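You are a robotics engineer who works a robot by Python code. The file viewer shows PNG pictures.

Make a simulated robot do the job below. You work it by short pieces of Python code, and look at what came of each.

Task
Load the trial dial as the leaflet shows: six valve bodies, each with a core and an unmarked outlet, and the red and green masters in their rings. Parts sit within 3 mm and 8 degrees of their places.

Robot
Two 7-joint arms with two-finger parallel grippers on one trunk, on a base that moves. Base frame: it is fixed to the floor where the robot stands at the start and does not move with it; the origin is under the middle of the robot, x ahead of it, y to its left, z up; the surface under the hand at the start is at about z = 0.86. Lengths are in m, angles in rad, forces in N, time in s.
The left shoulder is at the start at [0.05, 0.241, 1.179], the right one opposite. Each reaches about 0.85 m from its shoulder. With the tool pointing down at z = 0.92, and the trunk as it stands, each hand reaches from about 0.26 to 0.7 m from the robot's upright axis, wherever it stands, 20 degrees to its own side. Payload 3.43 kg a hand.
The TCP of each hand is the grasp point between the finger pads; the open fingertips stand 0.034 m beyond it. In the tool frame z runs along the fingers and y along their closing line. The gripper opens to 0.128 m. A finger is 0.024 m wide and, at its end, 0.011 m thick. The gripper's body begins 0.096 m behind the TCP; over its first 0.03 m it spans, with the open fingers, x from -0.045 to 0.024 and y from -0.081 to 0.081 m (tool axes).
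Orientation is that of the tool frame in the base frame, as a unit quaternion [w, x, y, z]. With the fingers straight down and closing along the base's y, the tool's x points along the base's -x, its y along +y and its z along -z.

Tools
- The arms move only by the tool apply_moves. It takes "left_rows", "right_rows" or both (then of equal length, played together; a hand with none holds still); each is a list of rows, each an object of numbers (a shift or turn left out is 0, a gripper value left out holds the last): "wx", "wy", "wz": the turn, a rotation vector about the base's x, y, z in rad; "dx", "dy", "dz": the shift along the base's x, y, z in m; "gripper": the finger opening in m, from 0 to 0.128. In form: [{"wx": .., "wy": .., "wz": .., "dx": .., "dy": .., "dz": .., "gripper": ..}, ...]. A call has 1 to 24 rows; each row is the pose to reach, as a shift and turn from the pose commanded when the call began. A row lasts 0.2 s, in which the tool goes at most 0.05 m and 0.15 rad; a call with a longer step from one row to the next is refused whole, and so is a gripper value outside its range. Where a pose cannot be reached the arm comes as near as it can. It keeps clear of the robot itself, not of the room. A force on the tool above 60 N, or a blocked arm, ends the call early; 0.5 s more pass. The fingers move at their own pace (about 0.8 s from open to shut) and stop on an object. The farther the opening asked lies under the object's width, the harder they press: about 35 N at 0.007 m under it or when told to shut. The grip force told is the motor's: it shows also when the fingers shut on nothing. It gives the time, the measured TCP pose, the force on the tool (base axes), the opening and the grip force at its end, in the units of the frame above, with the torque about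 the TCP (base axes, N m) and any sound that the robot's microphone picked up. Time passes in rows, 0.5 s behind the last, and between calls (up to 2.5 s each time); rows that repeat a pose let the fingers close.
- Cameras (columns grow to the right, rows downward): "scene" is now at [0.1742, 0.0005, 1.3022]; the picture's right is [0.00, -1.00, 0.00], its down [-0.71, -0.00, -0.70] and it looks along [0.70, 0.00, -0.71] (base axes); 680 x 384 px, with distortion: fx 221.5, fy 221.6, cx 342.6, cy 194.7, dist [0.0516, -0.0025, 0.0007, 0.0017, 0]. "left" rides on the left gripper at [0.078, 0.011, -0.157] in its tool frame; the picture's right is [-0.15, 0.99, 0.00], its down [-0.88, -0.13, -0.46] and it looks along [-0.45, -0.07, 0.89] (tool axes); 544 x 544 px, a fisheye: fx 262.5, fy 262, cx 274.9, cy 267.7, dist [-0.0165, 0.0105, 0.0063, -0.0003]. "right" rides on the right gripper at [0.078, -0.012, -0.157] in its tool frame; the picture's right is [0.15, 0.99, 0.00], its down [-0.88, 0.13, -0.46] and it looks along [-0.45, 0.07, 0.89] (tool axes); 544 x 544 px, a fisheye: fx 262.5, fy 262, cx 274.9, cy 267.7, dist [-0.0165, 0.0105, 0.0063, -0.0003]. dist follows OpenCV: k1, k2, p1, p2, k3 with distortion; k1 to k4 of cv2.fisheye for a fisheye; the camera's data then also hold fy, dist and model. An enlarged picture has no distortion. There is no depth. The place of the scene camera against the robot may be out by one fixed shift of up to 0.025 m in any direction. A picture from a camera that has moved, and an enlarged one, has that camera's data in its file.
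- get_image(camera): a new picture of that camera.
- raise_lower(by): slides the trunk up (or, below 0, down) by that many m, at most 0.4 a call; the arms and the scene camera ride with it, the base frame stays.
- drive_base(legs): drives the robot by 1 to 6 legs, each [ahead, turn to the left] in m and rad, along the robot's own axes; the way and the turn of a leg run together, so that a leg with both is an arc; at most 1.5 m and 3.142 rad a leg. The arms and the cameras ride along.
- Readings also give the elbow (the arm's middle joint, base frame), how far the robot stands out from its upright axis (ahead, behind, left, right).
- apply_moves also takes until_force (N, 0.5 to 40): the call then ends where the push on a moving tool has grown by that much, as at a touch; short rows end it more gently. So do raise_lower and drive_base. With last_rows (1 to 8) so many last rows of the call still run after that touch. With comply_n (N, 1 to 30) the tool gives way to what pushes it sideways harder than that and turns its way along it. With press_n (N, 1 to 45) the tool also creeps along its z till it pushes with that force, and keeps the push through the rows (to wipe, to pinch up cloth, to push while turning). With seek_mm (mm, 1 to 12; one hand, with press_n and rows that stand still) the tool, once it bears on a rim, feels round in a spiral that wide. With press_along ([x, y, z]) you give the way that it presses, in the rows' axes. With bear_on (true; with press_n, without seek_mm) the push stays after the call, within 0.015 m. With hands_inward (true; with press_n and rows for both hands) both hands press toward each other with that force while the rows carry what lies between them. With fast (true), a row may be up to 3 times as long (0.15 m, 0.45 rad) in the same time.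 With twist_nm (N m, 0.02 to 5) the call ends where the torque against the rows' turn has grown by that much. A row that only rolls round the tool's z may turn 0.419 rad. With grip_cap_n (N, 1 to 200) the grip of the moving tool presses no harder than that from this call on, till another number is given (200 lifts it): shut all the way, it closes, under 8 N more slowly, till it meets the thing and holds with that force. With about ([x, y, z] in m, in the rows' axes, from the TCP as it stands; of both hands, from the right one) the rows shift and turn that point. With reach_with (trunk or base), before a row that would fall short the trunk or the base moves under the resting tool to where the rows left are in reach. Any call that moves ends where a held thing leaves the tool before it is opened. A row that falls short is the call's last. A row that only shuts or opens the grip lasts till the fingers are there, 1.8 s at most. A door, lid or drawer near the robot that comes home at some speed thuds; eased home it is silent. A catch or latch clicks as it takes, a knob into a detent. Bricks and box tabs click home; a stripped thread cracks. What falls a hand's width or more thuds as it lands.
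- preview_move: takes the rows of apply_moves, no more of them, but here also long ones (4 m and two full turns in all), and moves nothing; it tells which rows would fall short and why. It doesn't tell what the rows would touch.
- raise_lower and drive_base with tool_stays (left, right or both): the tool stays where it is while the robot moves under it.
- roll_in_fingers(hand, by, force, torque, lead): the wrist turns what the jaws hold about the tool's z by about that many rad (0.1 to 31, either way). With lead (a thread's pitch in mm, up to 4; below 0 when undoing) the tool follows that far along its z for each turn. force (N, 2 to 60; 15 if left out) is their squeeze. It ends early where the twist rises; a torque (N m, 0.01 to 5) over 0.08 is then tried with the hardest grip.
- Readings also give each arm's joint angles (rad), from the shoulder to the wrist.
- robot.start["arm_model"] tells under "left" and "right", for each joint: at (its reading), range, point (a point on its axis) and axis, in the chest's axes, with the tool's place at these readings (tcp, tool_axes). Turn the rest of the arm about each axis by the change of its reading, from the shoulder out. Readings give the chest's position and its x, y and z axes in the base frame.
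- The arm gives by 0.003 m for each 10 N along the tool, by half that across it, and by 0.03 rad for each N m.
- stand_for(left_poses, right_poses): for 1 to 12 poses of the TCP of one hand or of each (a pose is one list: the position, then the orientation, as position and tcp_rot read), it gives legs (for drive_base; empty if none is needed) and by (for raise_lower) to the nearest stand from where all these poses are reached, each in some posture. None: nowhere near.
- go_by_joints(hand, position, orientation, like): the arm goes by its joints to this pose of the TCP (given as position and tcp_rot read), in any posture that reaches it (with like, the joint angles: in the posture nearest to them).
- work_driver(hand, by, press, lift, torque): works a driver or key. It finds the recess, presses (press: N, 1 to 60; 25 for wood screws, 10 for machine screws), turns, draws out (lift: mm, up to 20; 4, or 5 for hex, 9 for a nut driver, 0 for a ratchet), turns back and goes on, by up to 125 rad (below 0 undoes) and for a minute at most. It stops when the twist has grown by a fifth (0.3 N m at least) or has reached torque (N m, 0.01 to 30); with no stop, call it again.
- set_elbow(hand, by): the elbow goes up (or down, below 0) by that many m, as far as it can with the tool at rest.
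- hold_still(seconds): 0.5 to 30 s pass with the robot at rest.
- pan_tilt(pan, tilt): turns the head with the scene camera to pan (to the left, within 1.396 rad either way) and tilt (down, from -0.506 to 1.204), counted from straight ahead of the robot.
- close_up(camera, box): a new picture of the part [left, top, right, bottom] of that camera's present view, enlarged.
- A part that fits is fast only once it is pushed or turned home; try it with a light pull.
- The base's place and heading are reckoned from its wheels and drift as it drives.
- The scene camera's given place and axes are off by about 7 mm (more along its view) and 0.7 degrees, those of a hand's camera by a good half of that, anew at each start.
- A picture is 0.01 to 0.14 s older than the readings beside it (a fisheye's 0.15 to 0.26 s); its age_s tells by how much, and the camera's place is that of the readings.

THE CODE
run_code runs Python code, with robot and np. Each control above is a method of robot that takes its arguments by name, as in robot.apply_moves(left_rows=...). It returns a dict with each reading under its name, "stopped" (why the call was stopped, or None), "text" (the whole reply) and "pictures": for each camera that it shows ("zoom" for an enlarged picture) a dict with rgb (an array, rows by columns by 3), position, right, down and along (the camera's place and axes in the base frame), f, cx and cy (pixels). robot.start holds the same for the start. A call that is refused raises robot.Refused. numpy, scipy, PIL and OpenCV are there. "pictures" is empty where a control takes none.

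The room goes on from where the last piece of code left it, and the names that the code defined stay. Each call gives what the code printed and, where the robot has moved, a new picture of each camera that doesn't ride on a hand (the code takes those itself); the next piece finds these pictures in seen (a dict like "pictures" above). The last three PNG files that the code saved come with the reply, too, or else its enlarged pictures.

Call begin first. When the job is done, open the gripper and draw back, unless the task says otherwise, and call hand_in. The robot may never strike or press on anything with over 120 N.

Request:
begin()

```text
The code runs in /workdir/runs/start0.
time: 0.0
left_position: [0.3945, 0.198, 1.1866]
left_tcp_rot: [-0.001, 0.0, 1.0, -0.001]
left_contact_force: [0.6, -0.2, -0.1]
left_torque: [-0.01, 0.02, 0.0]
left_finger_gap: 0.1282
left_gripper_force: 0.0
left_joint angles: [2.058, 0.744, -1.401, 1.742, 2.046, -1.976, 1.133]
left_elbow: [0.2645, 0.4358, 1.2962]
right_position: [0.4173, -0.14, 1.1717]
right_tcp_rot: [-0.001, 0.0, 1.0, 0.0]
right_contact_force: [-0.3, 0.2, 0.3]
right_torque: [0.0, 0.0, 0.03]
right_finger_gap: 0.1281
right_gripper_force: 0.0
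right_joint angles: [1.901, 0.546, -1.262, 1.646, -1.222, 2.011, -1.92]
right_elbow: [0.307, -0.3868, 1.272]
trunk travel left (down, up): [-0.35, 0.051]
robot x, y, heading: [0.0001, -0.0035, 0.001]
stands out: [0.462, 0.28, 0.502, 0.455]
chest position: [0.0008, 0.0006, 1.179]
chest axes: [[1.0, 0.0, 0.0], [0.0, 1.0, 0.0], [0.0, 0.0, 1.0]]
head pan, tilt: [0.003, 0.794]
at 0 s; pictures: scene
```

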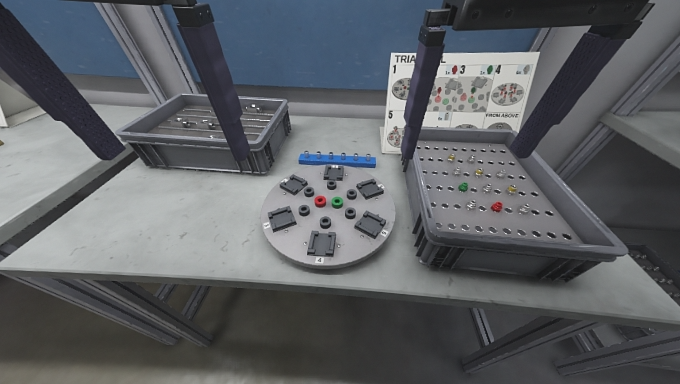

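```python
from PIL import Image
import cv2, json
print(robot.start.keys())
print(robot.start['arm_model'])
def save(p,name):
    Image.fromarray(p['rgb']).save(name)
l=robot.get_image(camera='left'); r=robot.get_image(camera='right')
print(l.keys()); 
for k,v in l['pictures']['left'].items():
    if k!='rgb': print(k,v)
save(l['pictures']['left'],'l.png'); save(r['pictures']['right'],'r.png')
z=robot.close_up(camera='scene',box=[370,40,550,165]); save(z['pictures']['zoom'],'z.png')
print(z['pictures']['zoom']['rgb'].shape, z['text'])
```

```text
dict_keys(['stopped', 'text', 'time', 'left_position', 'left_tcp_rot', 'left_contact_force', 'left_torque', 'left_finger_gap', 'left_gripper_force', 'left_joint angles', 'left_elbow', 'right_position', 'right_tcp_rot', 'right_contact_force', 'right_torque', 'right_finger_gap', 'right_gripper_force', 'right_joint angles', 'right_elbow', 'trunk travel left (down, up)', 'robot x, y, heading', 'stands out', 'chest position', 'chest axes', 'head pan, tilt', 'pictures', 'arm_model'])
{'left': {'at': [2.05809, 0.74299, -1.4008, 1.74254, 2.04587, -1.97641, 1.13202], 'range': [[-1.15192, 2.96706], [-0.40143, 2.56563], [-2.56563, 2.56563], [0.03491, 2.51327], [-2.86234, 2.86234], [-2.00713, 2.00713], [-3.00197, 3.00197]], 'point': [[0.05, 0.1768, 0.0], [0.05, 0.2412, 0.0], [0.1105, 0.3041, 0.0321], [0.2619, 0.4363, 0.1161], [0.3141, 0.3674, 0.1625], [0.3939, 0.198, 0.2433], [0.3938, 0.1978, 0.1883]], 'axis': [[0.0, -1.0, 0.0], [-0.4682, 0.0, 0.8836], [-0.6508, -0.6765, -0.3448], [0.5625, -0.1245, -0.8173], [-0.3913, 0.8308, -0.3959], [-0.905, -0.4255, 0.0016], [0.0009, 0.0019, 1.0]], 'slides': [False, False, False, False, False, False, False], 'tcp': [0.3937, 0.1975, 0.0073], 'tool_axes': [[-1.0, -0.0006, 0.0009], [-0.0006, 1.0, -0.0019],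 [-0.0009, -0.0019, -1.0]]}, 'right': {'at': [1.90014, 0.54699, -1.26257, 1.6455, -1.22243, 2.00992, -1.91969], 'range': [[-1.15192, 2.96706], [-0.40143, 2.56563], [-2.56563, 2.56563], [0.03491, 2.51327], [-2.86234, 2.86234], [-2.00713, 2.00713], [-3.00197, 3.00197]], 'point': [[0.05, -0.1767, 0.0], [0.05, -0.2411, 0.0], [0.1252, -0.2895, 0.0257], [0.308, -0.3861, 0.0946], [0.3543, -0.3136, 0.1416], [0.4175, -0.1401, 0.2284], [0.4175, -0.1401, 0.1734]], 'axis': [[0.0, -1.0, 0.0], [0.3235, 0.0, -0.9462], [0.8082, -0.5201, 0.2763], [-0.4575, -0.259, 0.8506], [0.3095, 0.8504, 0.4254], [-0.9397, 0.3419, 0.0], [0.0001, 0.0003, -1.0]], 'slides': [False, False, False, False, False, False, False], 'tcp': [0.4175, -0.1401, -0.0076], 'tool_axes': [[-1.0, 0.0001, -0.0001], [0.0001, 1.0, 0.0003], [0.0001, 0.0003, -1.0]]}}
dict_keys(['stopped', 'text', 'taken', 'pictures'])
position [0.3169 0.2094 1.3437]
right [ 0.1477  0.989  -0.0013]
down [ 0.88   -0.1308  0.4566]
along [ 0.4515 -0.0686 -0.8897]
f 262.5
cx 274.9
cy 267.7
fy 262.0
dist [-0.0165  0.0105  0.0063 -0.0003]
model fisheye
age_s 0.203
(385, 680, 3) 3.14 times; it has an f, cx and cy of its own
at 0 s; pictures: l.png, r.png, z.png
```

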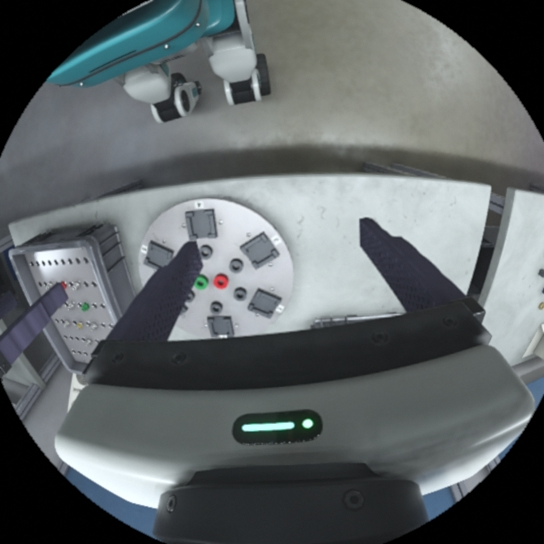

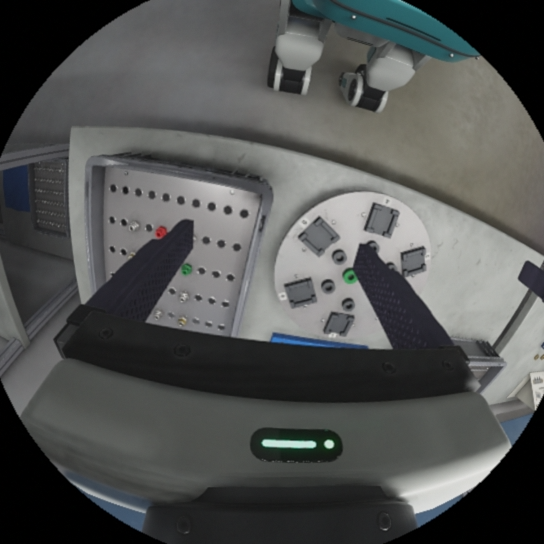

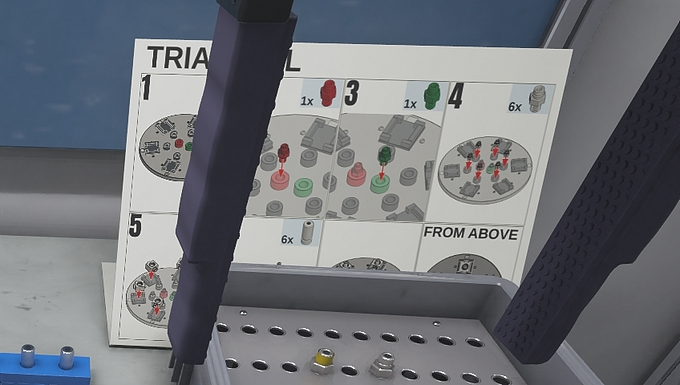

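```python
from scipy.spatial.transform import Rotation as Rot
import math
def q2R(q): return Rot.from_quat([q[1],q[2],q[3],q[0]])
def R2q(R):
    q=R.as_quat(); return [float(q[3]),float(q[0]),float(q[1]),float(q[2])]
def ray(p,u,v):
    u=float(u);v=float(v)
    fy=p.get('fy',p['f'])
    K=np.array([[p['f'],0,p['cx']],[0,fy,p['cy']],[0,0,1.]])
    pt=np.array([[[u,v]]],dtype=np.float64)
    if p.get('model')=='fisheye':
        n=cv2.fisheye.undistortPoints(pt,K,np.array(p['dist'],float))[0,0]
    elif p.get('dist') is not None:
        n=cv2.undistortPoints(pt,K,np.array(p['dist'],float))[0,0]
    else:
        n=np.array([(u-p['cx'])/p['f'],(v-p['cy'])/fy])
    d=np.array(p['along'])+n[0]*np.array(p['right'])+n[1]*np.array(p['down'])
    return np.array(p['position'],float),d/np.linalg.norm(d)
def onz(p,u,v,z):
    o,d=ray(p,u,v); return o+d*(z-o[2])/d[2]
def proj(p,P):
    P=np.atleast_2d(np.array(P,float))-np.array(p['position'])
    c=np.stack([P@np.array(p['right']),P@np.array(p['down']),P@np.array(p['along'])],1)
    fy=p.get('fy',p['f'])
    K=np.array([[p['f'],0,p['cx']],[0,fy,p['cy']],[0,0,1.]])
    if p.get('model')=='fisheye':
        return cv2.fisheye.projectPoints(c.reshape(-1,1,3),np.zeros(3),np.zeros(3),K,np.array(p['dist'],float))[0].reshape(-1,2)
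    D=np.array(p['dist'],float) if p.get('dist') is not None else np.zeros(5)
    return cv2.projectPoints(c.reshape(-1,1,3),np.zeros(3),np.zeros(3),K,D)[0].reshape(-1,2)
def tri(obs):
    A=np.zeros((3,3));b=np.zeros(3)
    rs=[ray(p,u,v) for p,u,v in obs]
    for o,d in rs:
        M=np.eye(3)-np.outer(d,d);A+=M;b+=M@o
    X=np.linalg.solve(A,b)
    return X,[float(np.linalg.norm(np.cross(X-o,d))) for o,d in rs]
def zoom(cam,box,name=None):
    z=robot.close_up(camera=cam,box=[int(b) for b in box])['pictures']['zoom']
    if name: save(z,name)
    return z
def img(cam,name=None):
    p=robot.get_image(camera=cam)['pictures'][cam]
    if name: save(p,name)
    return p
s0=img('scene')
print({k:v for k,v in s0.items() if k!='rgb'})
z1=zoom('scene',[250,140,410,275],'z1.png')
z2=zoom('scene',[110,85,300,180],'z2.png')
z3=zoom('scene',[420,140,560,230],'z3.png')
print({k:v for k,v in z1.items() if k!='rgb'}, z1['rgb'].shape)
for n,(u,v,z) in dict(dial=(329,212,0.89),rackL=(299,160,0.87),rackR=(376,163,0.87),ltray1=(116,132,0.94),ltray2=(262,147,0.94),ltray3=(289,100,0.94),ltray4=(182,95,0.94),rt1=(425,238,0.94),rt2=(627,252,0.94),rt3=(515,130,0.94),rt4=(410,130,0.94),leafL=(381,153,0.86),tab1=(0,270,.86),tab2=(670,325,.86)).items():
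    print(n,onz(s0,u,v,z).round(3))
```

```text
{'position': array([1.7420e-01, 5.0000e-04, 1.3022e+00]), 'right': array([ 0.0043, -1.    ,  0.    ]), 'down': array([-0.7128, -0.003 , -0.7014]), 'along': array([ 0.7014,  0.003 , -0.7128]), 'f': 221.5, 'cx': 342.6, 'cy': 194.7, 'fy': 221.6, 'dist': array([ 0.0516, -0.0025,  0.0007,  0.0017,  0.    ]), 'model': 'radial', 'age_s': 0.049}
{'position': array([1.7420e-01, 5.0000e-04, 1.3022e+00]), 'right': array([ 0.0043, -1.    ,  0.    ]), 'down': array([-0.7128, -0.003 , -0.7014]), 'along': array([ 0.7014,  0.003 , -0.7128]), 'f': 635.3, 'cx': 375.7, 'cy': 156.3, 'age_s': 0.049} (385, 680, 3)
dial [0.521 0.035 0.89 ]
rackL [0.756 0.144 0.87 ]
rackR [ 0.741 -0.103  0.87 ]
ltray1 [0.791 0.681 0.94 ]
ltray2 [0.723 0.235 0.94 ]
ltray3 [1.046 0.213 0.94 ]
ltray4 [1.074 0.632 0.94 ]
rt1 [ 0.416 -0.156  0.94 ]
rt2 [ 0.395 -0.489  0.94 ]
rt3 [ 0.812 -0.526  0.94 ]
rt4 [ 0.82  -0.211  0.94 ]
leafL [ 0.81  -0.128  0.86 ]
tab1 [0.4   0.676 0.86 ]
tab2 [ 0.308 -0.544  0.86 ]
at 0 s; pictures: z1.png, z2.png, z3.png
```

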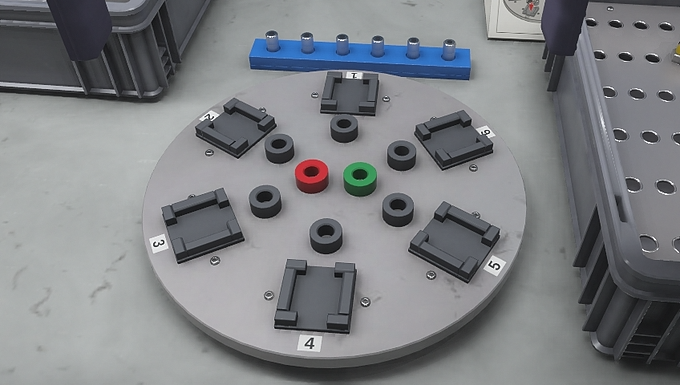

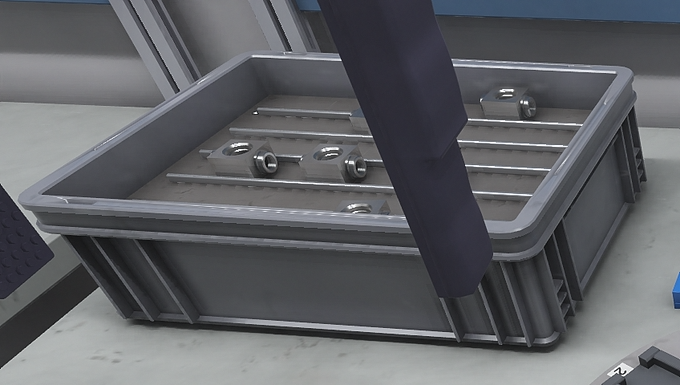

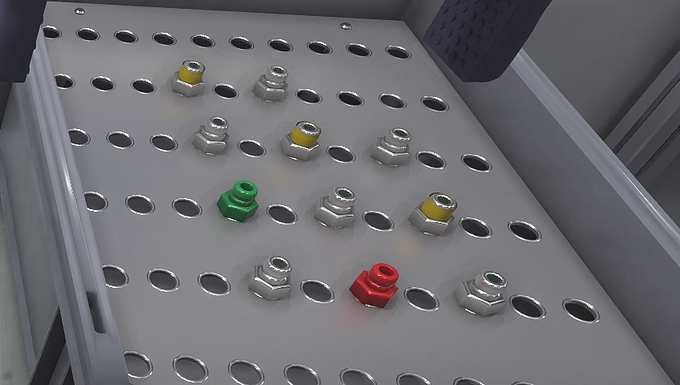

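```python
ST={'r':robot.start}
DOWN=q2R([0,0,1,0])
def upd(r):
    if 'left_position' in r: ST['r']=r
    return r
def pose(h):
    r=ST['r']; return np.array(r[h+'_position'],float), q2R(r[h+'_tcp_rot'])
def brief(h=None):
    r=ST['r']
    for k in ([h] if h else ['left','right']):
        p,R=pose(k)
        print(k,p.round(4),'rv',np.degrees((R*DOWN.inv()).as_rotvec()).round(1),'F',r[k+'_contact_force'],'T',r[k+'_torque'],'gap',r[k+'_finger_gap'],'gf',r[k+'_gripper_force'],'j',np.round(r[k+'_joint angles'],2),'stop',r['stopped'])
def mkrows(dp,rv,grip=None,step=0.04,astep=0.12,hold=0,nmin=1):
    n=int(max(nmin,math.ceil(np.linalg.norm(dp)/step-1e-9),math.ceil(np.linalg.norm(rv)/astep-1e-9)))
    rows=[]
    for i in list(range(1,n+1))+[n]*hold:
        f=i/n
        d=dict(dx=float(dp[0]*f),dy=float(dp[1]*f),dz=float(dp[2]*f),wx=float(rv[0]*f),wy=float(rv[1]*f),wz=float(rv[2]*f))
        if grip is not None: d['gripper']=float(grip)
        rows.append(d)
    return rows
def delta(h,P,R):
    p0,R0=pose(h)
    dp=np.zeros(3) if P is None else np.array(P,float)-p0
    rv=np.zeros(3) if R is None else (R*R0.inv()).as_rotvec()
    return dp,rv
def prev(h,P,R=None):
    dp,rv=delta(h,P,R)
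    return robot.preview_move(**{h+'_rows':mkrows(dp,rv,step=0.08,astep=0.25)})['text']
def moveto(h,P,R=None,grip=None,step=0.04,astep=0.12,hold=0,**kw):
    dp,rv=delta(h,P,R)
    rows=mkrows(dp,rv,grip,step,astep,hold)
    if len(rows)>24:
        k=math.ceil(len(rows)/22)
        r=upd(robot.apply_moves(**{h+'_rows':mkrows(dp/k,rv/k,grip,step,astep)},**kw))
        if r['stopped']: print('STOP',r['stopped']); return r
        return moveto(h,P,R,grip,step,astep,hold,**kw)
    r=upd(robot.apply_moves(**{h+'_rows':rows},**kw))
    if r['stopped']: print('STOP',r['stopped'])
    return r
def rel(h,dp=(0,0,0),rv=(0,0,0),grip=None,step=0.04,astep=0.12,hold=0,**kw):
    r=upd(robot.apply_moves(**{h+'_rows':mkrows(np.array(dp,float),np.array(rv,float),grip,step,astep,hold)},**kw))
    if r['stopped']: print('STOP',r['stopped'])
    return r
def ori(yaw=0,tilt=0):
    # yaw about base z (deg); tilt: fingers lean ahead (deg)
    return Rot.from_euler('z',yaw,degrees=True)*Rot.from_euler('y',-tilt,degrees=True)*DOWN
print(prev('right',[0.66,-0.30,1.12],ori(0,30)))
```

```text
every row is in reach
at 0 s; pictures: scene
```

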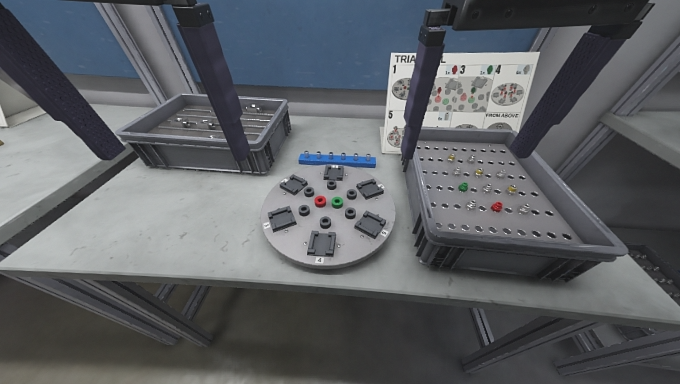

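```python
moveto('right',[0.66,-0.30,1.14],ori(0,35)); brief('right')
p=img('right','r.png')
```

```text
right [ 0.6597 -0.3028  1.1395] rv [  0.2 -35.    0. ] F [0.1, -0.4, 1.2] T [0.0, 0.02, -0.02] gap 0.1281 gf 0.0 j [ 1.86  0.78 -1.54  1.35 -1.75  1.33 -2.56] stop None
at 2 s; pictures: scene, r.png
```

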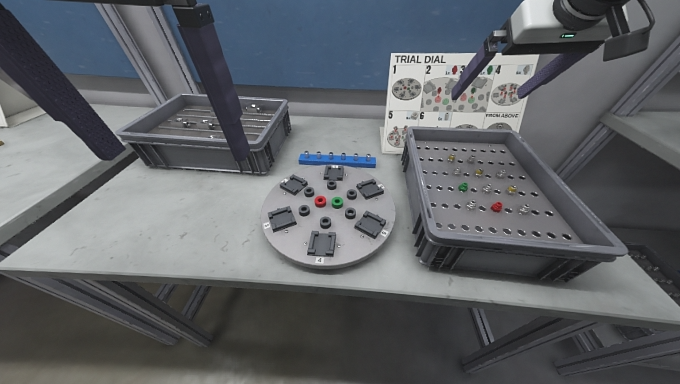

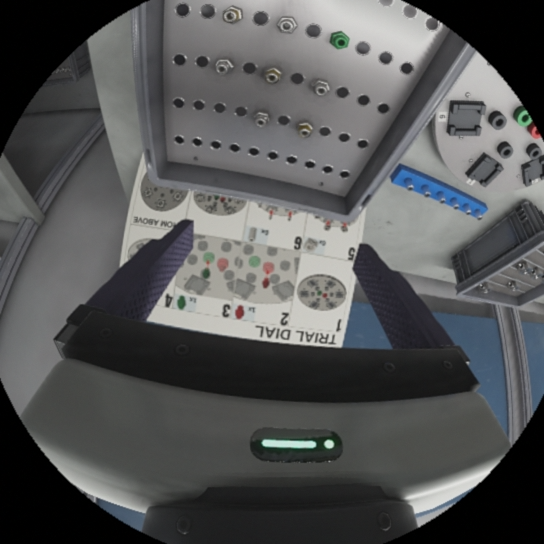

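```python
s=seen['scene']
print('leaf TL',tri([(s,390,53),(p,343,347)]))
print('tray far left',tri([(s,408,128),(p,352,222)]))
print('tray far right',tri([(s,514,130),(p,148,172)]))
print('green',tri([(s,464,186),(p,341,42)]))
print('rack pin',tri([(s,370,156),(p,409,183)]))
z=zoom('scene',[375,45,545,160],'z1.png')
z=zoom('right',[110,160,380,355]); Image.fromarray(z['rgb'][::-1,::-1]).save('z2.png'); print(z['rgb'].shape)
```

```text
leaf TL (array([ 0.95868199, -0.13862968,  1.12037938]), [0.004602705099055985, 0.004602705099056111])
tray far left (array([ 0.78119614, -0.18756813,  0.97540656]), [0.006311005521025509, 0.006311005521025436])
tray far right (array([ 0.74500947, -0.47594108,  0.97499418]), [0.006451427461650099, 0.006451427461650114])
green (array([ 0.55098181, -0.27109463,  0.95263214]), [0.003579938217759486, 0.0035799382177594996])
rack pin (array([ 0.75088895, -0.08197041,  0.89284911]), [0.0022709760577098287, 0.0022709760577100894])
(544, 544, 3)
at 2 s; pictures: z1.png, z2.png
```

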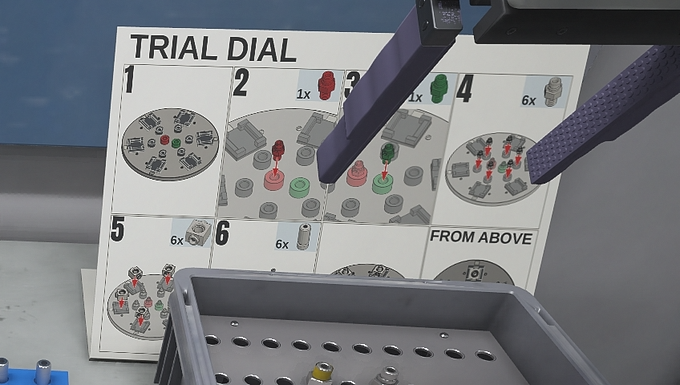

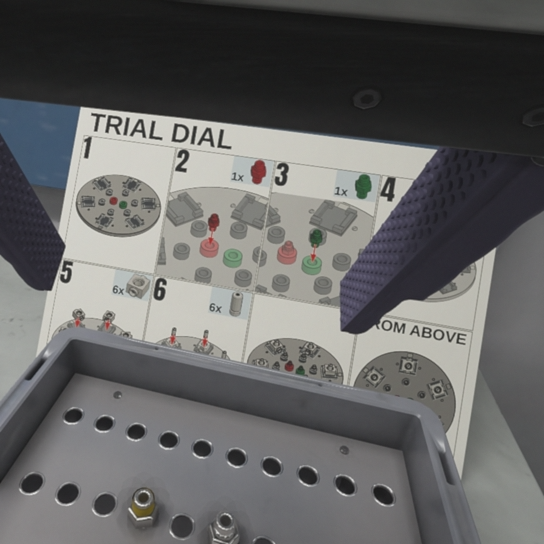

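```python
for P,t in [([0.80,-0.31,1.10],15),([0.78,-0.31,1.10],20),([0.80,-0.31,1.12],25),([0.76,-0.31,1.08],15)]:
    print(P,t,prev('right',P,ori(0,t)))
```

```text
[0.8, -0.31, 1.1] 15 right hand would fall short: row 2 (row 2: joint 7 at its end (1 is at the shoulder); short by 0.073 m and 0.175 rad; no clear posture reaches the last pose from here; it does with the base 0.2 m ahead and 0.0 to the left; with reach_with the robot looks for a place from which the rows are in reach)
[0.78, -0.31, 1.1] 20 right hand would fall short: row 2 (row 2: joint 7 at its end (1 is at the shoulder); short by 0.048 m and 0.105 rad; no clear posture reaches the last pose from here; it does with the base 0.2 m ahead and 0.0 to the left; it does with the tool turned by [0.0, -0.524, 0.0] rad about the base axes; with reach_with the robot looks for a place from which the rows are in reach)
[0.8, -0.31, 1.12] 25 right hand would fall short: row 2 (row 2: joint 7 at its end (1 is at the shoulder); short by 0.055 m and 0.087 rad; no clear posture reaches the last pose from here; it does with the base 0.2 m ahead and 0.0 to the left; it does with the tool turned by [0.0, -0.524, 0.0] rad about the base axes; with reach_with the robot looks for a place from which the rows are in reach)
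[0.76, -0.31, 1.08] 15 right hand would fall short: row 2 (row 2: joint 7 at its end (1 is at the shoulder); short by 0.042 m and 0.122 rad; no clear posture reaches the last pose from here; it does with the base 0.1 m ahead and 0.0 to the left; it does with the tool turned by [0.0, -0.524, 0.0] rad about the base axes; with reach_with the robot looks for a place from which the rows are in reach)
at 2 s; pictures: scene
```

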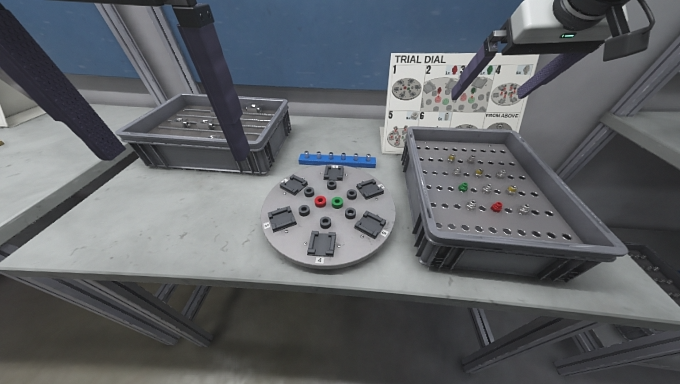

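```python
r=upd(robot.pan_tilt(pan=0,tilt=1.2)); s=img('scene','z1.png')
print(r['stands out'])
pl=img('left','l.png')
for uv in [(245,103),(175,120),(150,75),(200,40)]:
    print(uv,[onz(pl,*uv,z).round(3) for z in (0.05,0.2,0.3)])
```

```text
[0.688, 0.28, 0.502, 0.508]
(245, 103) [array([0.09 , 0.099, 0.05 ]), array([0.116, 0.112, 0.2  ]), array([0.134, 0.121, 0.3  ])]
(175, 120) [array([ 0.09 , -0.256,  0.05 ]), array([ 0.117, -0.202,  0.2  ]), array([ 0.134, -0.166,  0.3  ])]
(150, 75) [array([-0.198, -0.35 ,  0.05 ]), array([-0.138, -0.285,  0.2  ]), array([-0.098, -0.242,  0.3  ])]
(200, 40) [array([-0.306, -0.065,  0.05 ]), array([-0.234, -0.033,  0.2  ]), array([-0.185, -0.012,  0.3  ])]
at 4 s; pictures: scene, z1.png, l.png
```

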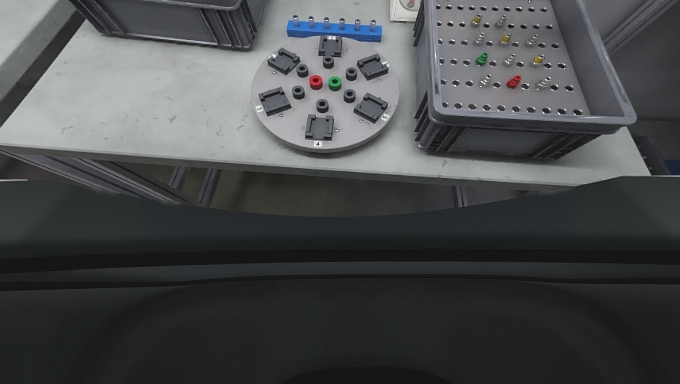

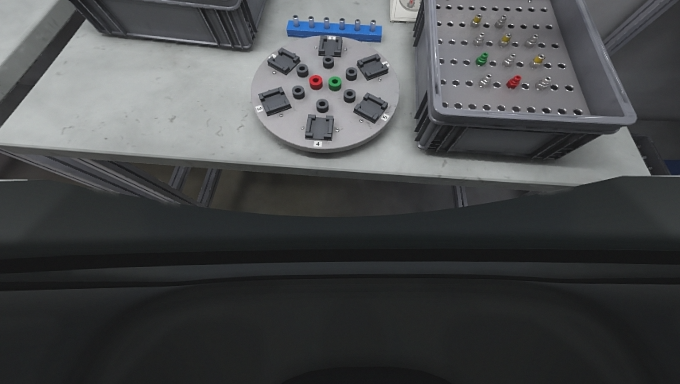

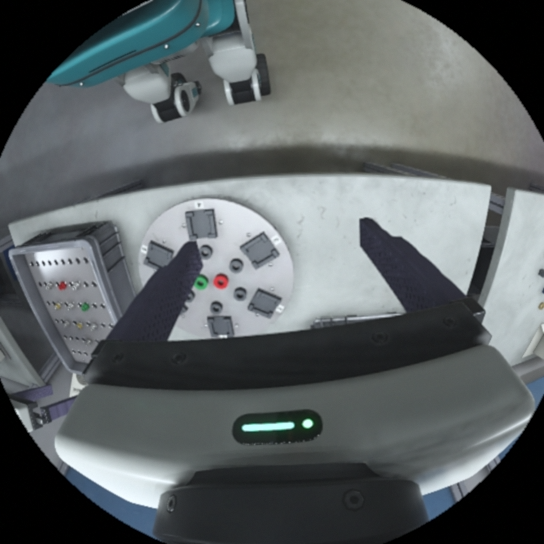

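```python
r=upd(robot.pan_tilt(pan=0,tilt=0.794))
for uv in [(55,85),(100,85),(150,62),(195,45),(245,103),(175,120)]:
    print(uv,[onz(pl,*uv,z).round(3) for z in (0.4,0.6,0.8,0.86,1.0)])
for uv in [(10,222),(140,190),(250,177),(360,173),(490,185)]:
    print('edge',onz(pl,*uv,0.86).round(3))
moveto('left',[0.36,0.20,1.15],ori(0,-20)); brief('left')
pl2=img('left','l.png')
```

```text
(55, 85) [array([-0.226, -0.674,  0.4  ]), array([-0.111, -0.487,  0.6  ]), array([ 0.004, -0.3  ,  0.8  ]), array([ 0.039, -0.243,  0.86 ]), array([ 0.119, -0.112,  1.   ])]
(100, 85) [array([-0.109, -0.426,  0.4  ]), array([-0.019, -0.291,  0.6  ]), array([ 0.072, -0.157,  0.8  ]), array([ 0.099, -0.116,  0.86 ]), array([ 0.162, -0.022,  1.   ])]
(150, 62) [array([-0.113, -0.191,  0.4  ]), array([-0.022, -0.106,  0.6  ]), array([ 0.069, -0.021,  0.8  ]), array([0.097, 0.004, 0.86 ]), array([0.16 , 0.063, 1.   ])]
(195, 45) [array([-0.122, -0.012,  0.4  ]), array([-0.029,  0.035,  0.6  ]), array([0.064, 0.082, 0.8  ]), array([0.092, 0.096, 0.86 ]), array([0.157, 0.129, 1.   ])]
(245, 103) [array([0.151, 0.129, 0.4  ]), array([0.186, 0.146, 0.6  ]), array([0.221, 0.163, 0.8  ]), array([0.232, 0.168, 0.86 ]), array([0.257, 0.18 , 1.   ])]
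(175, 120) [array([ 0.152, -0.13 ,  0.4  ]), array([ 0.187, -0.058,  0.6  ]), array([0.222, 0.014, 0.8  ]), array([0.232, 0.035, 0.86 ]), array([0.257, 0.086, 1.   ])]
edge [ 0.301 -0.567  0.86 ]
edge [ 0.348 -0.071  0.86 ]
edge [0.371 0.155 0.86 ]
edge [0.388 0.36  0.86 ]
edge [0.421 0.701 0.86 ]
left [0.3591 0.1989 1.1503] rv [-0.1 19.8  0. ] F [0.5, -0.3, 0.7] T [0.01, 0.03, 0.01] gap 0.1282 gf 0.1 j [ 2.11  0.72 -1.67  1.68  2.31 -1.96  1.08] stop None
at 6 s; pictures: scene, l.png
```

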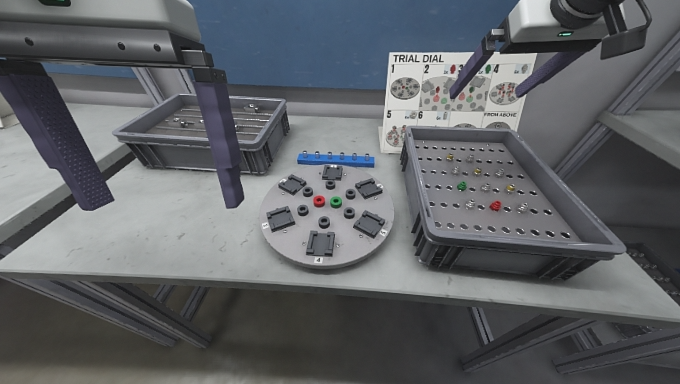

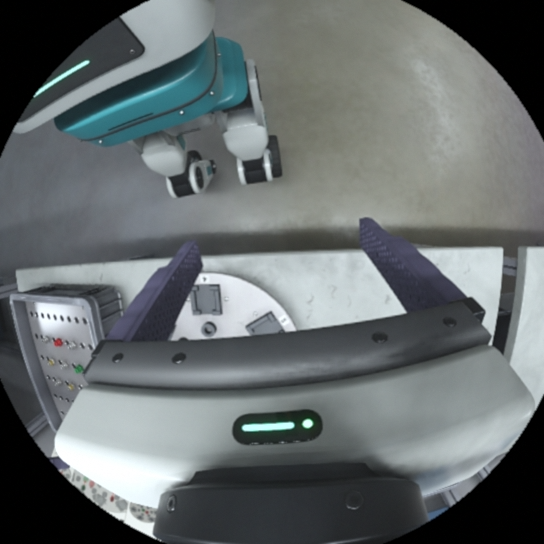

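```python
moveto('left',[0.38,0.30,1.15],ori(0,0))
moveto('right',[0.63,-0.30,1.12],ori(0,22))
r=upd(robot.drive_base(legs=[[0.14,0]])); print(r['stopped'],r['robot x, y, heading']); brief()
p=img('right','r.png')
```

```text
None [0.1336, -0.0006, 0.003]
left [0.5194 0.2981 1.1492] rv [0.1 0.1 0.1] F [0.2, 0.8, 0.1] T [0.02, 0.04, -0.04] gap 0.1282 gf 0.1 j [ 2.24  1.06 -1.7   1.87  2.02 -1.9   0.86] stop None
right [ 0.7692 -0.2981  1.12  ] rv [ -0.1 -21.9   0.1] F [0.0, 0.2, -0.2] T [0.02, 0.0, 0.02] gap 0.1281 gf 0.1 j [ 1.87  0.72 -1.54  1.24 -1.62  1.52 -2.62] stop None
at 9 s; pictures: scene, r.png
```

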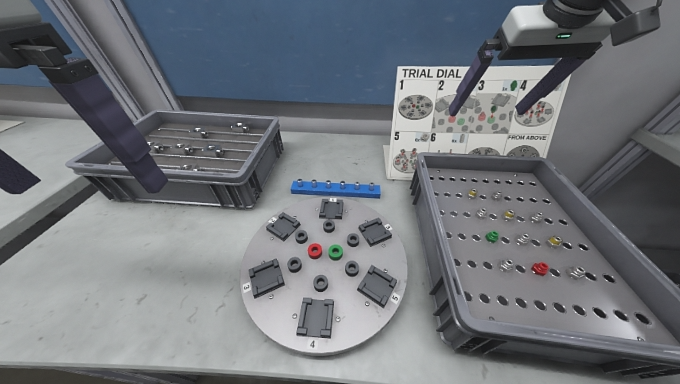

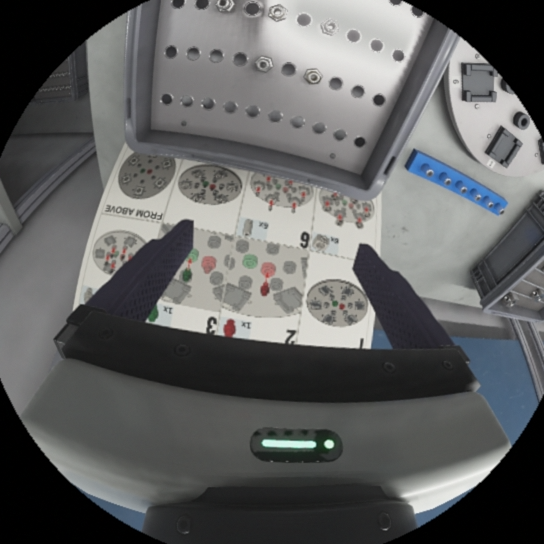

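```python
def zflip(cam,box,name):
    z=zoom(cam,box); Image.fromarray(z['rgb'][::-1,::-1]).save(name); return z
zflip('right',[105,140,195,230],'z1.png')
zflip('right',[170,150,260,240],'z2.png')
zflip('right',[235,160,335,260],'z3.png')
```

```text
at 9 s; pictures: z1.png, z2.png, z3.png
```

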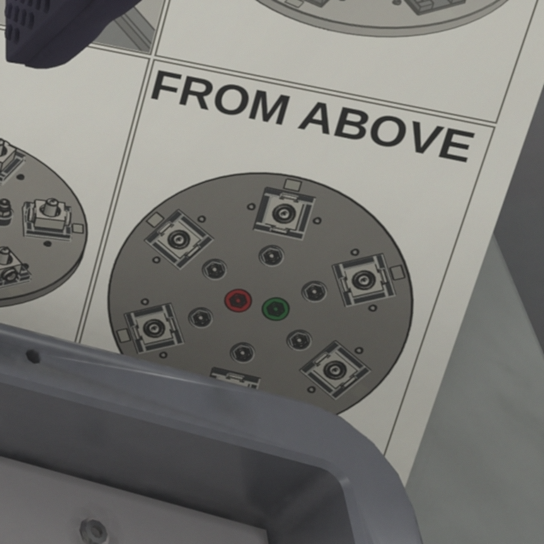

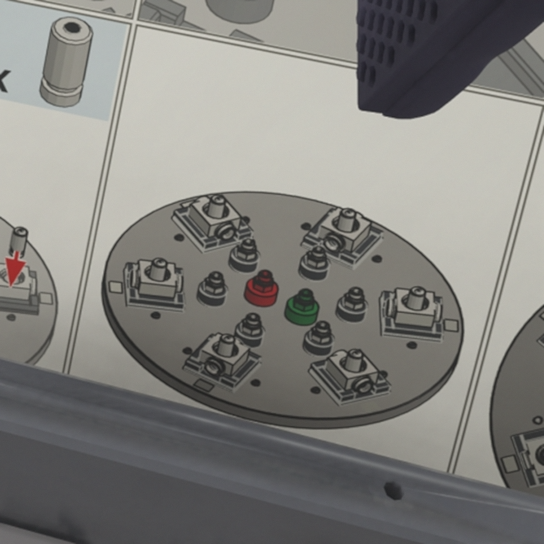

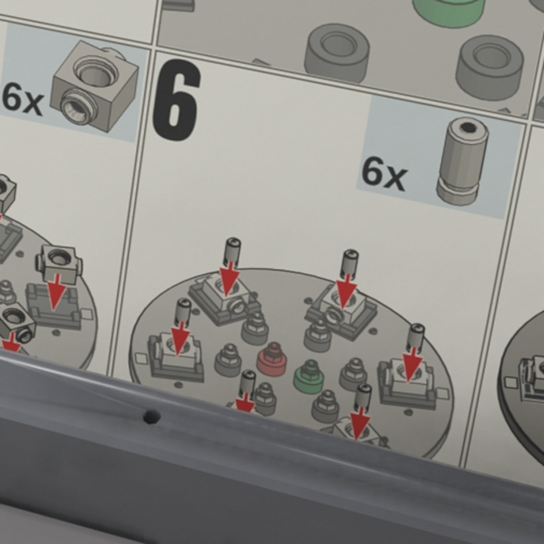

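```python
zflip('right',[300,175,390,265],'z1.png')
zflip('right',[85,215,165,295],'z2.png')
zflip('right',[180,165,240,215],'z3.png')
```

```text
at 9 s; pictures: z1.png, z2.png, z3.png
```

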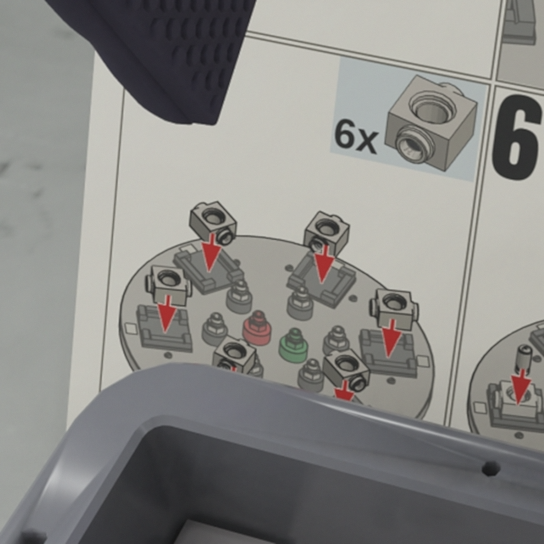

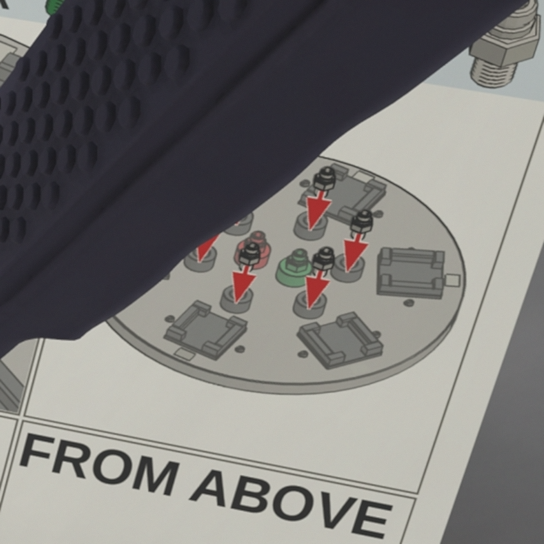

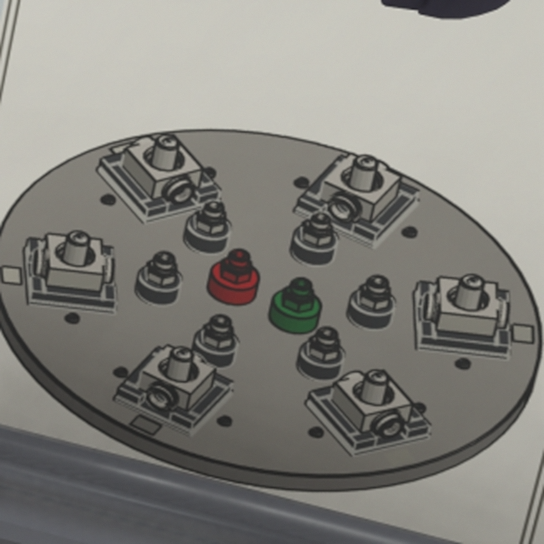

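```python
s=seen['scene']
print('F',tri([(s,510,136),(p,163,215)]))
print('E',tri([(s,547,137),(p,106,219)]))
print('dial1',tri([(s,415,107),(p,337,302)]))
print('6',tri([(s,433,137),(p,305,240)]))
zflip('right',[175,235,295,335],'z1.png')
print(prev('right',[0.79,-0.41,1.07],ori(0,20)))
```

```text
F (array([ 0.85762896, -0.44867067,  0.97511061]), [0.003279876991657388, 0.003279876991657114])
E (array([ 0.9015498 , -0.58357778,  0.94391094]), [0.007025665506026282, 0.00702566550602618])
dial1 (array([ 0.91651972, -0.19877706,  1.03509729]), [0.004073318686620121, 0.004073318686620015])
6 (array([ 0.87264587, -0.25310479,  0.96947757]), [0.005093639009783307, 0.005093639009783478])
every row is in reach
at 9 s; pictures: scene, z1.png
```

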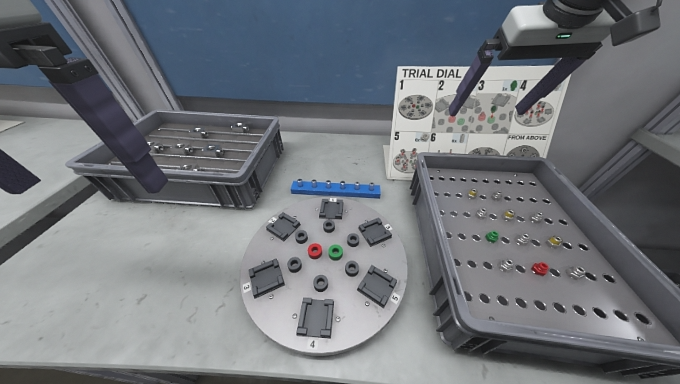

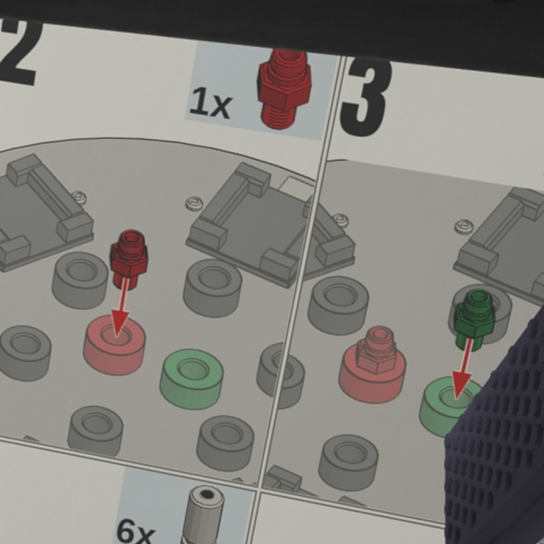

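```python
moveto('right',[0.785,-0.43,1.055],ori(0,18)); brief('right')
p=img('right','r.png')
```

```text
right [ 0.7843 -0.4306  1.0544] rv [  0.2 -18.3  -0.1] F [0.1, -0.2, -0.8] T [-0.03, -0.04, -0.01] gap 0.1281 gf 0.0 j [ 1.77  0.8  -1.59  0.92 -1.57  1.44 -3.01] stop None
at 11 s; pictures: scene, r.png
```

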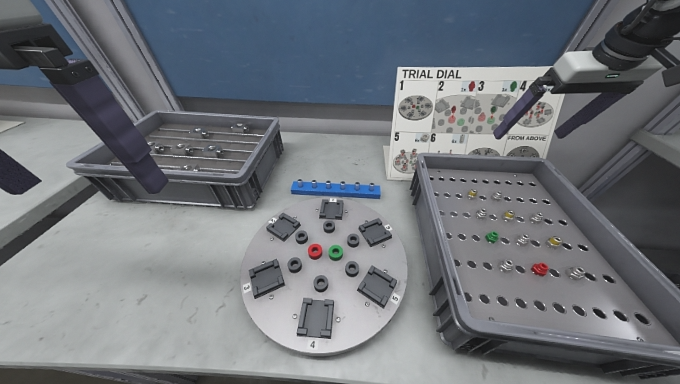

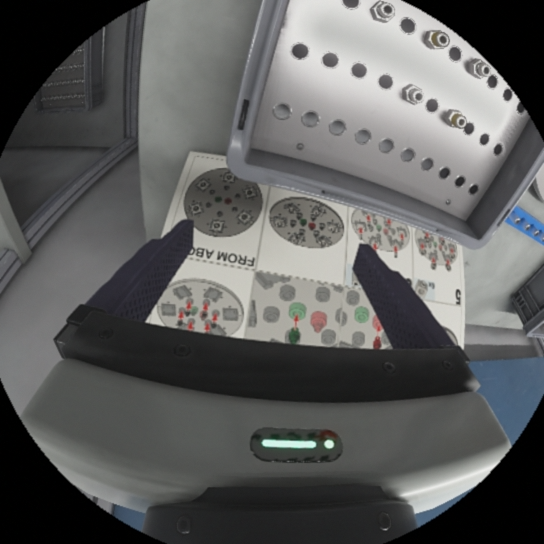

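```python
def zflip(cam,box,name,sc=1):
    z=zoom(cam,box); im=Image.fromarray(z['rgb'][::-1,::-1])
    if sc!=1: im=im.resize((int(im.width*sc),int(im.height*sc)),Image.BICUBIC)
    im.save(name); return z
zflip('right',[180,160,268,244],'z1.png',2)
zflip('right',[265,182,350,262],'z2.png',2)
z=zoom('scene',[395,85,560,150],'z3.png')
```

```text
at 11 s; pictures: z1.png, z2.png, z3.png
```

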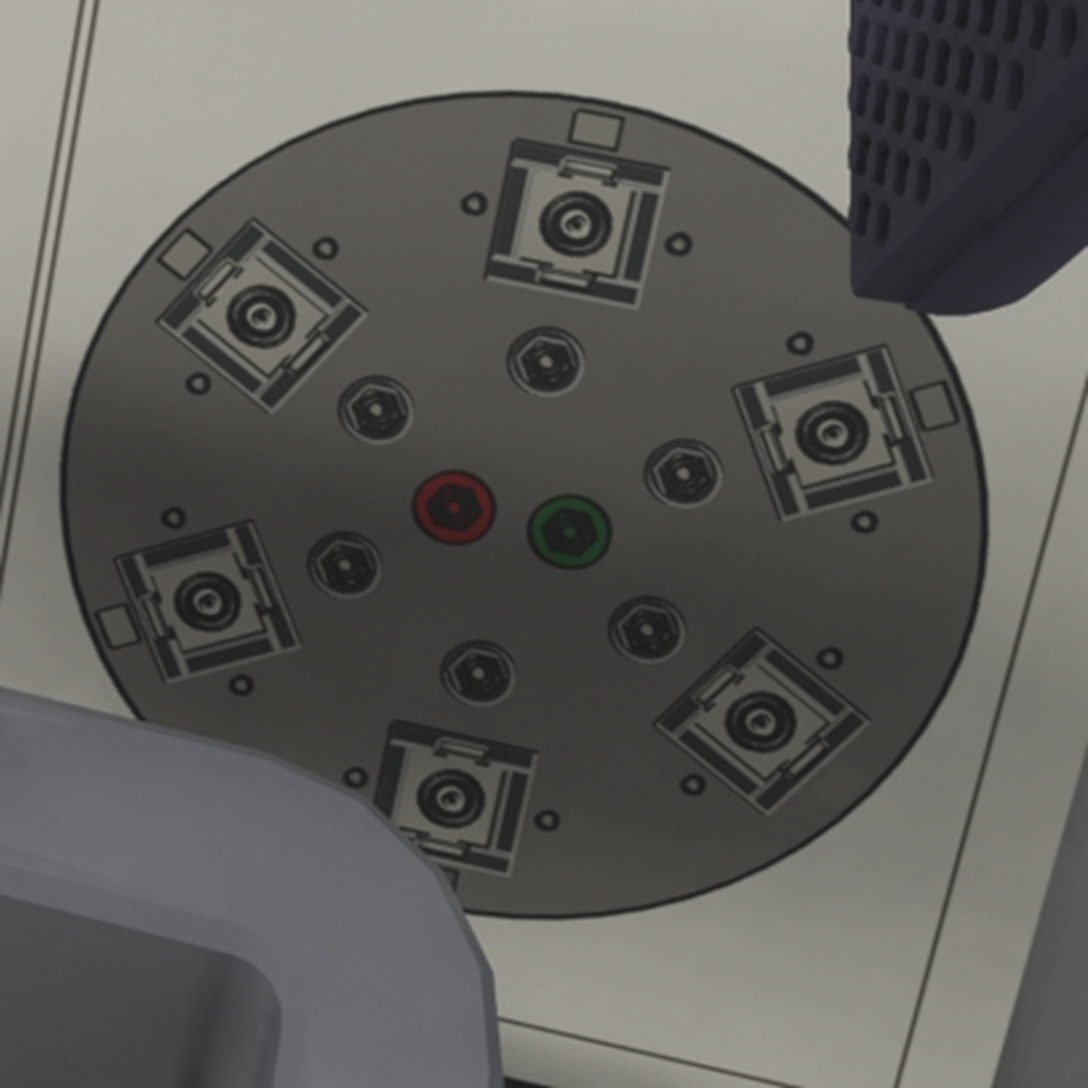

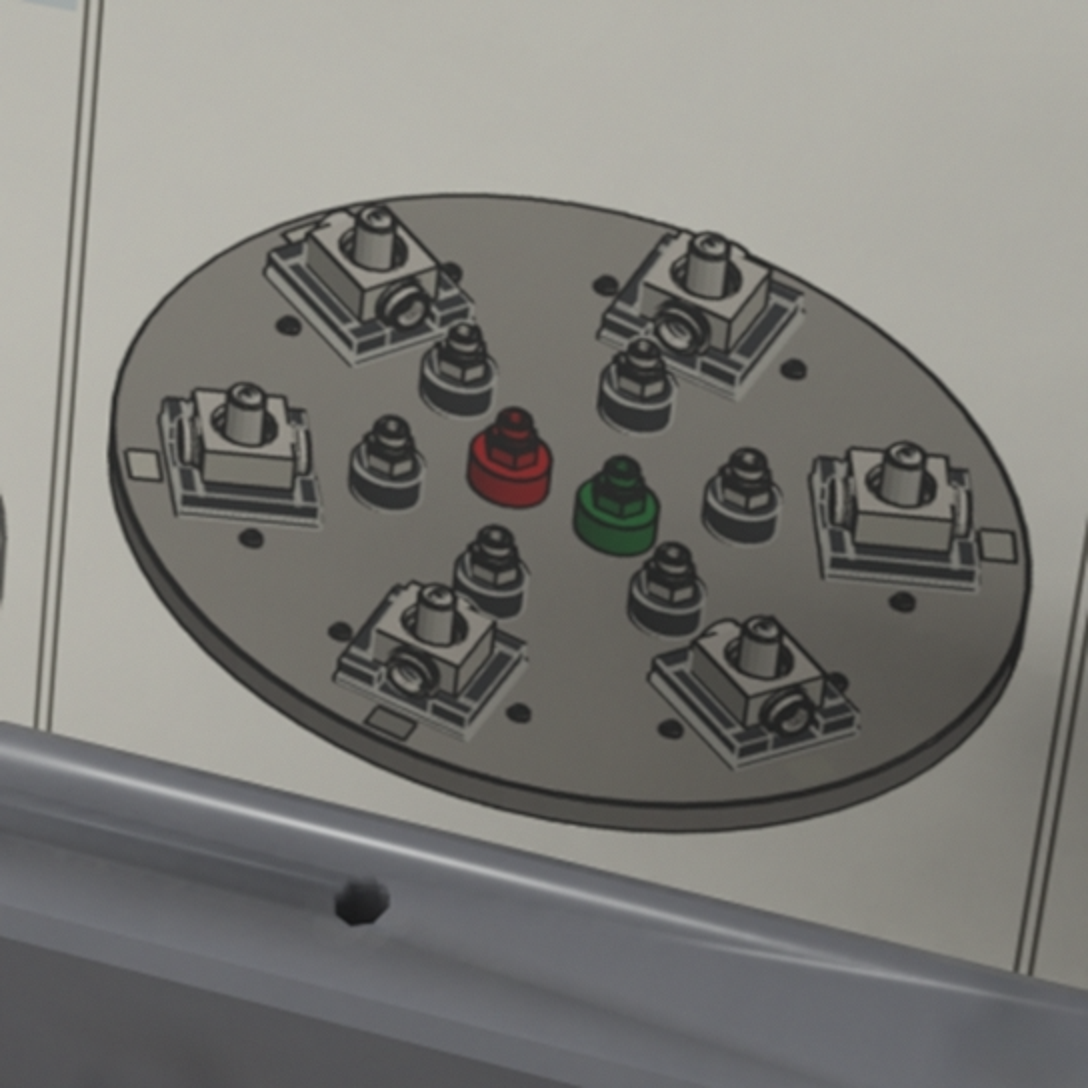

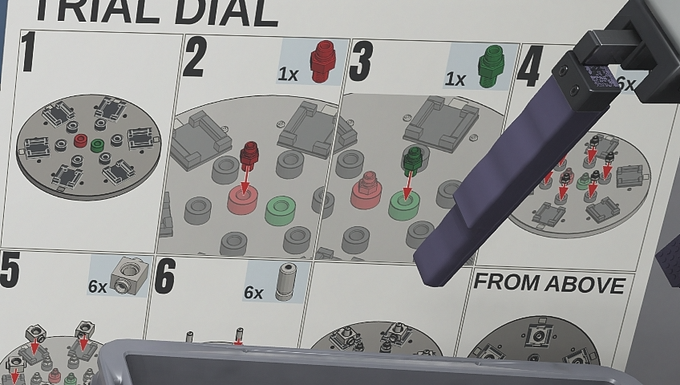

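```python
moveto('right',[0.72,-0.36,1.10],ori(0,12))
moveto('right',[0.58,-0.15,1.08],ori(0,0)); brief('right')
moveto('right',[0.55,0.03,1.02],ori(0,0),grip=0.128); brief('right')
p=img('right','r.png')
print(ST['r']['right_elbow'],ST['r']['chest position'])
```

```text
right [ 0.5776 -0.1484  1.0795] rv [0.  0.  0.1] F [-0.6, 0.2, 0.2] T [0.04, 0.01, 0.01] gap 0.1281 gf 0.1 j [ 1.9   0.63 -1.56  1.74 -1.27  1.73 -2.01] stop None
right [0.551  0.0304 1.02  ] rv [0.  0.1 0.1] F [-0.4, 0.5, -0.2] T [0.01, -0.01, -0.01] gap 0.1281 gf 0.0 j [ 1.8   0.14 -1.6   1.57 -1.34  1.57 -1.71] stop None
[0.4907, -0.2632, 1.2499] [0.1386, 0.0001, 1.1797]
at 15 s; pictures: scene, r.png
```

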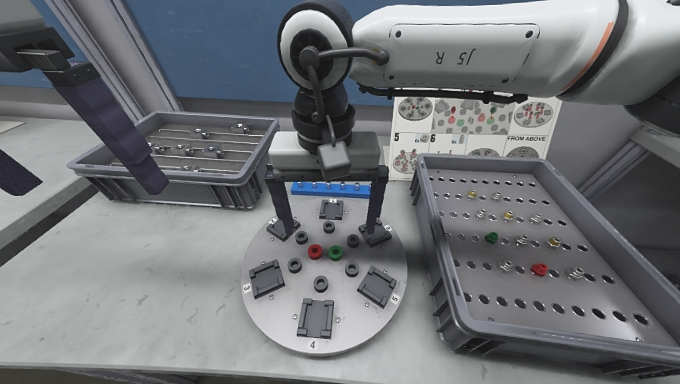

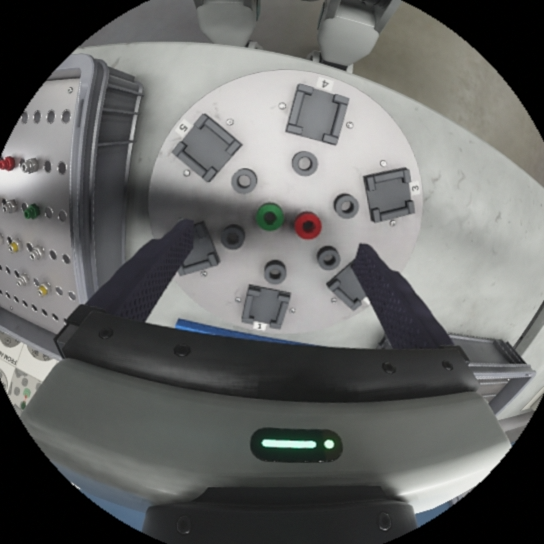

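```python
z=zoom('right',[215,145,365,295],'z1.png')
print({k:v for k,v in z.items() if k!='rgb'})
print({k:v for k,v in p.items() if k!='rgb'})
z2=zoom('right',[245,178,333,266],'z2.png')
print({k:v for k,v in z2.items() if k!='rgb'})
```

```text
{'position': array([0.475 , 0.0179, 1.1765]), 'right': array([-1.448e-01,  9.894e-01,  8.000e-04]), 'down': array([0.8811, 0.1287, 0.4552]), 'along': array([ 0.4503,  0.0666, -0.8904]), 'f': 847.5, 'cx': 213.6, 'cy': 450.8, 'age_s': 0.198}
{'position': array([0.475 , 0.0179, 1.1765]), 'right': array([-1.448e-01,  9.894e-01,  8.000e-04]), 'down': array([0.8811, 0.1287, 0.4552]), 'along': array([ 0.4503,  0.0666, -0.8904]), 'f': 262.5, 'cx': 274.9, 'cy': 267.7, 'fy': 262.0, 'dist': array([-0.0165,  0.0105,  0.0063, -0.0003]), 'model': 'fisheye', 'age_s': 0.198}
{'position': array([0.475 , 0.0179, 1.1765]), 'right': array([-1.448e-01,  9.894e-01,  8.000e-04]), 'down': array([0.8811, 0.1287, 0.4552]), 'along': array([ 0.4503,  0.0666, -0.8904]), 'f': 1524.1, 'cx': 183.3, 'cy': 553.6, 'age_s': 0.198}
at 15 s; pictures: z1.png, z2.png
```

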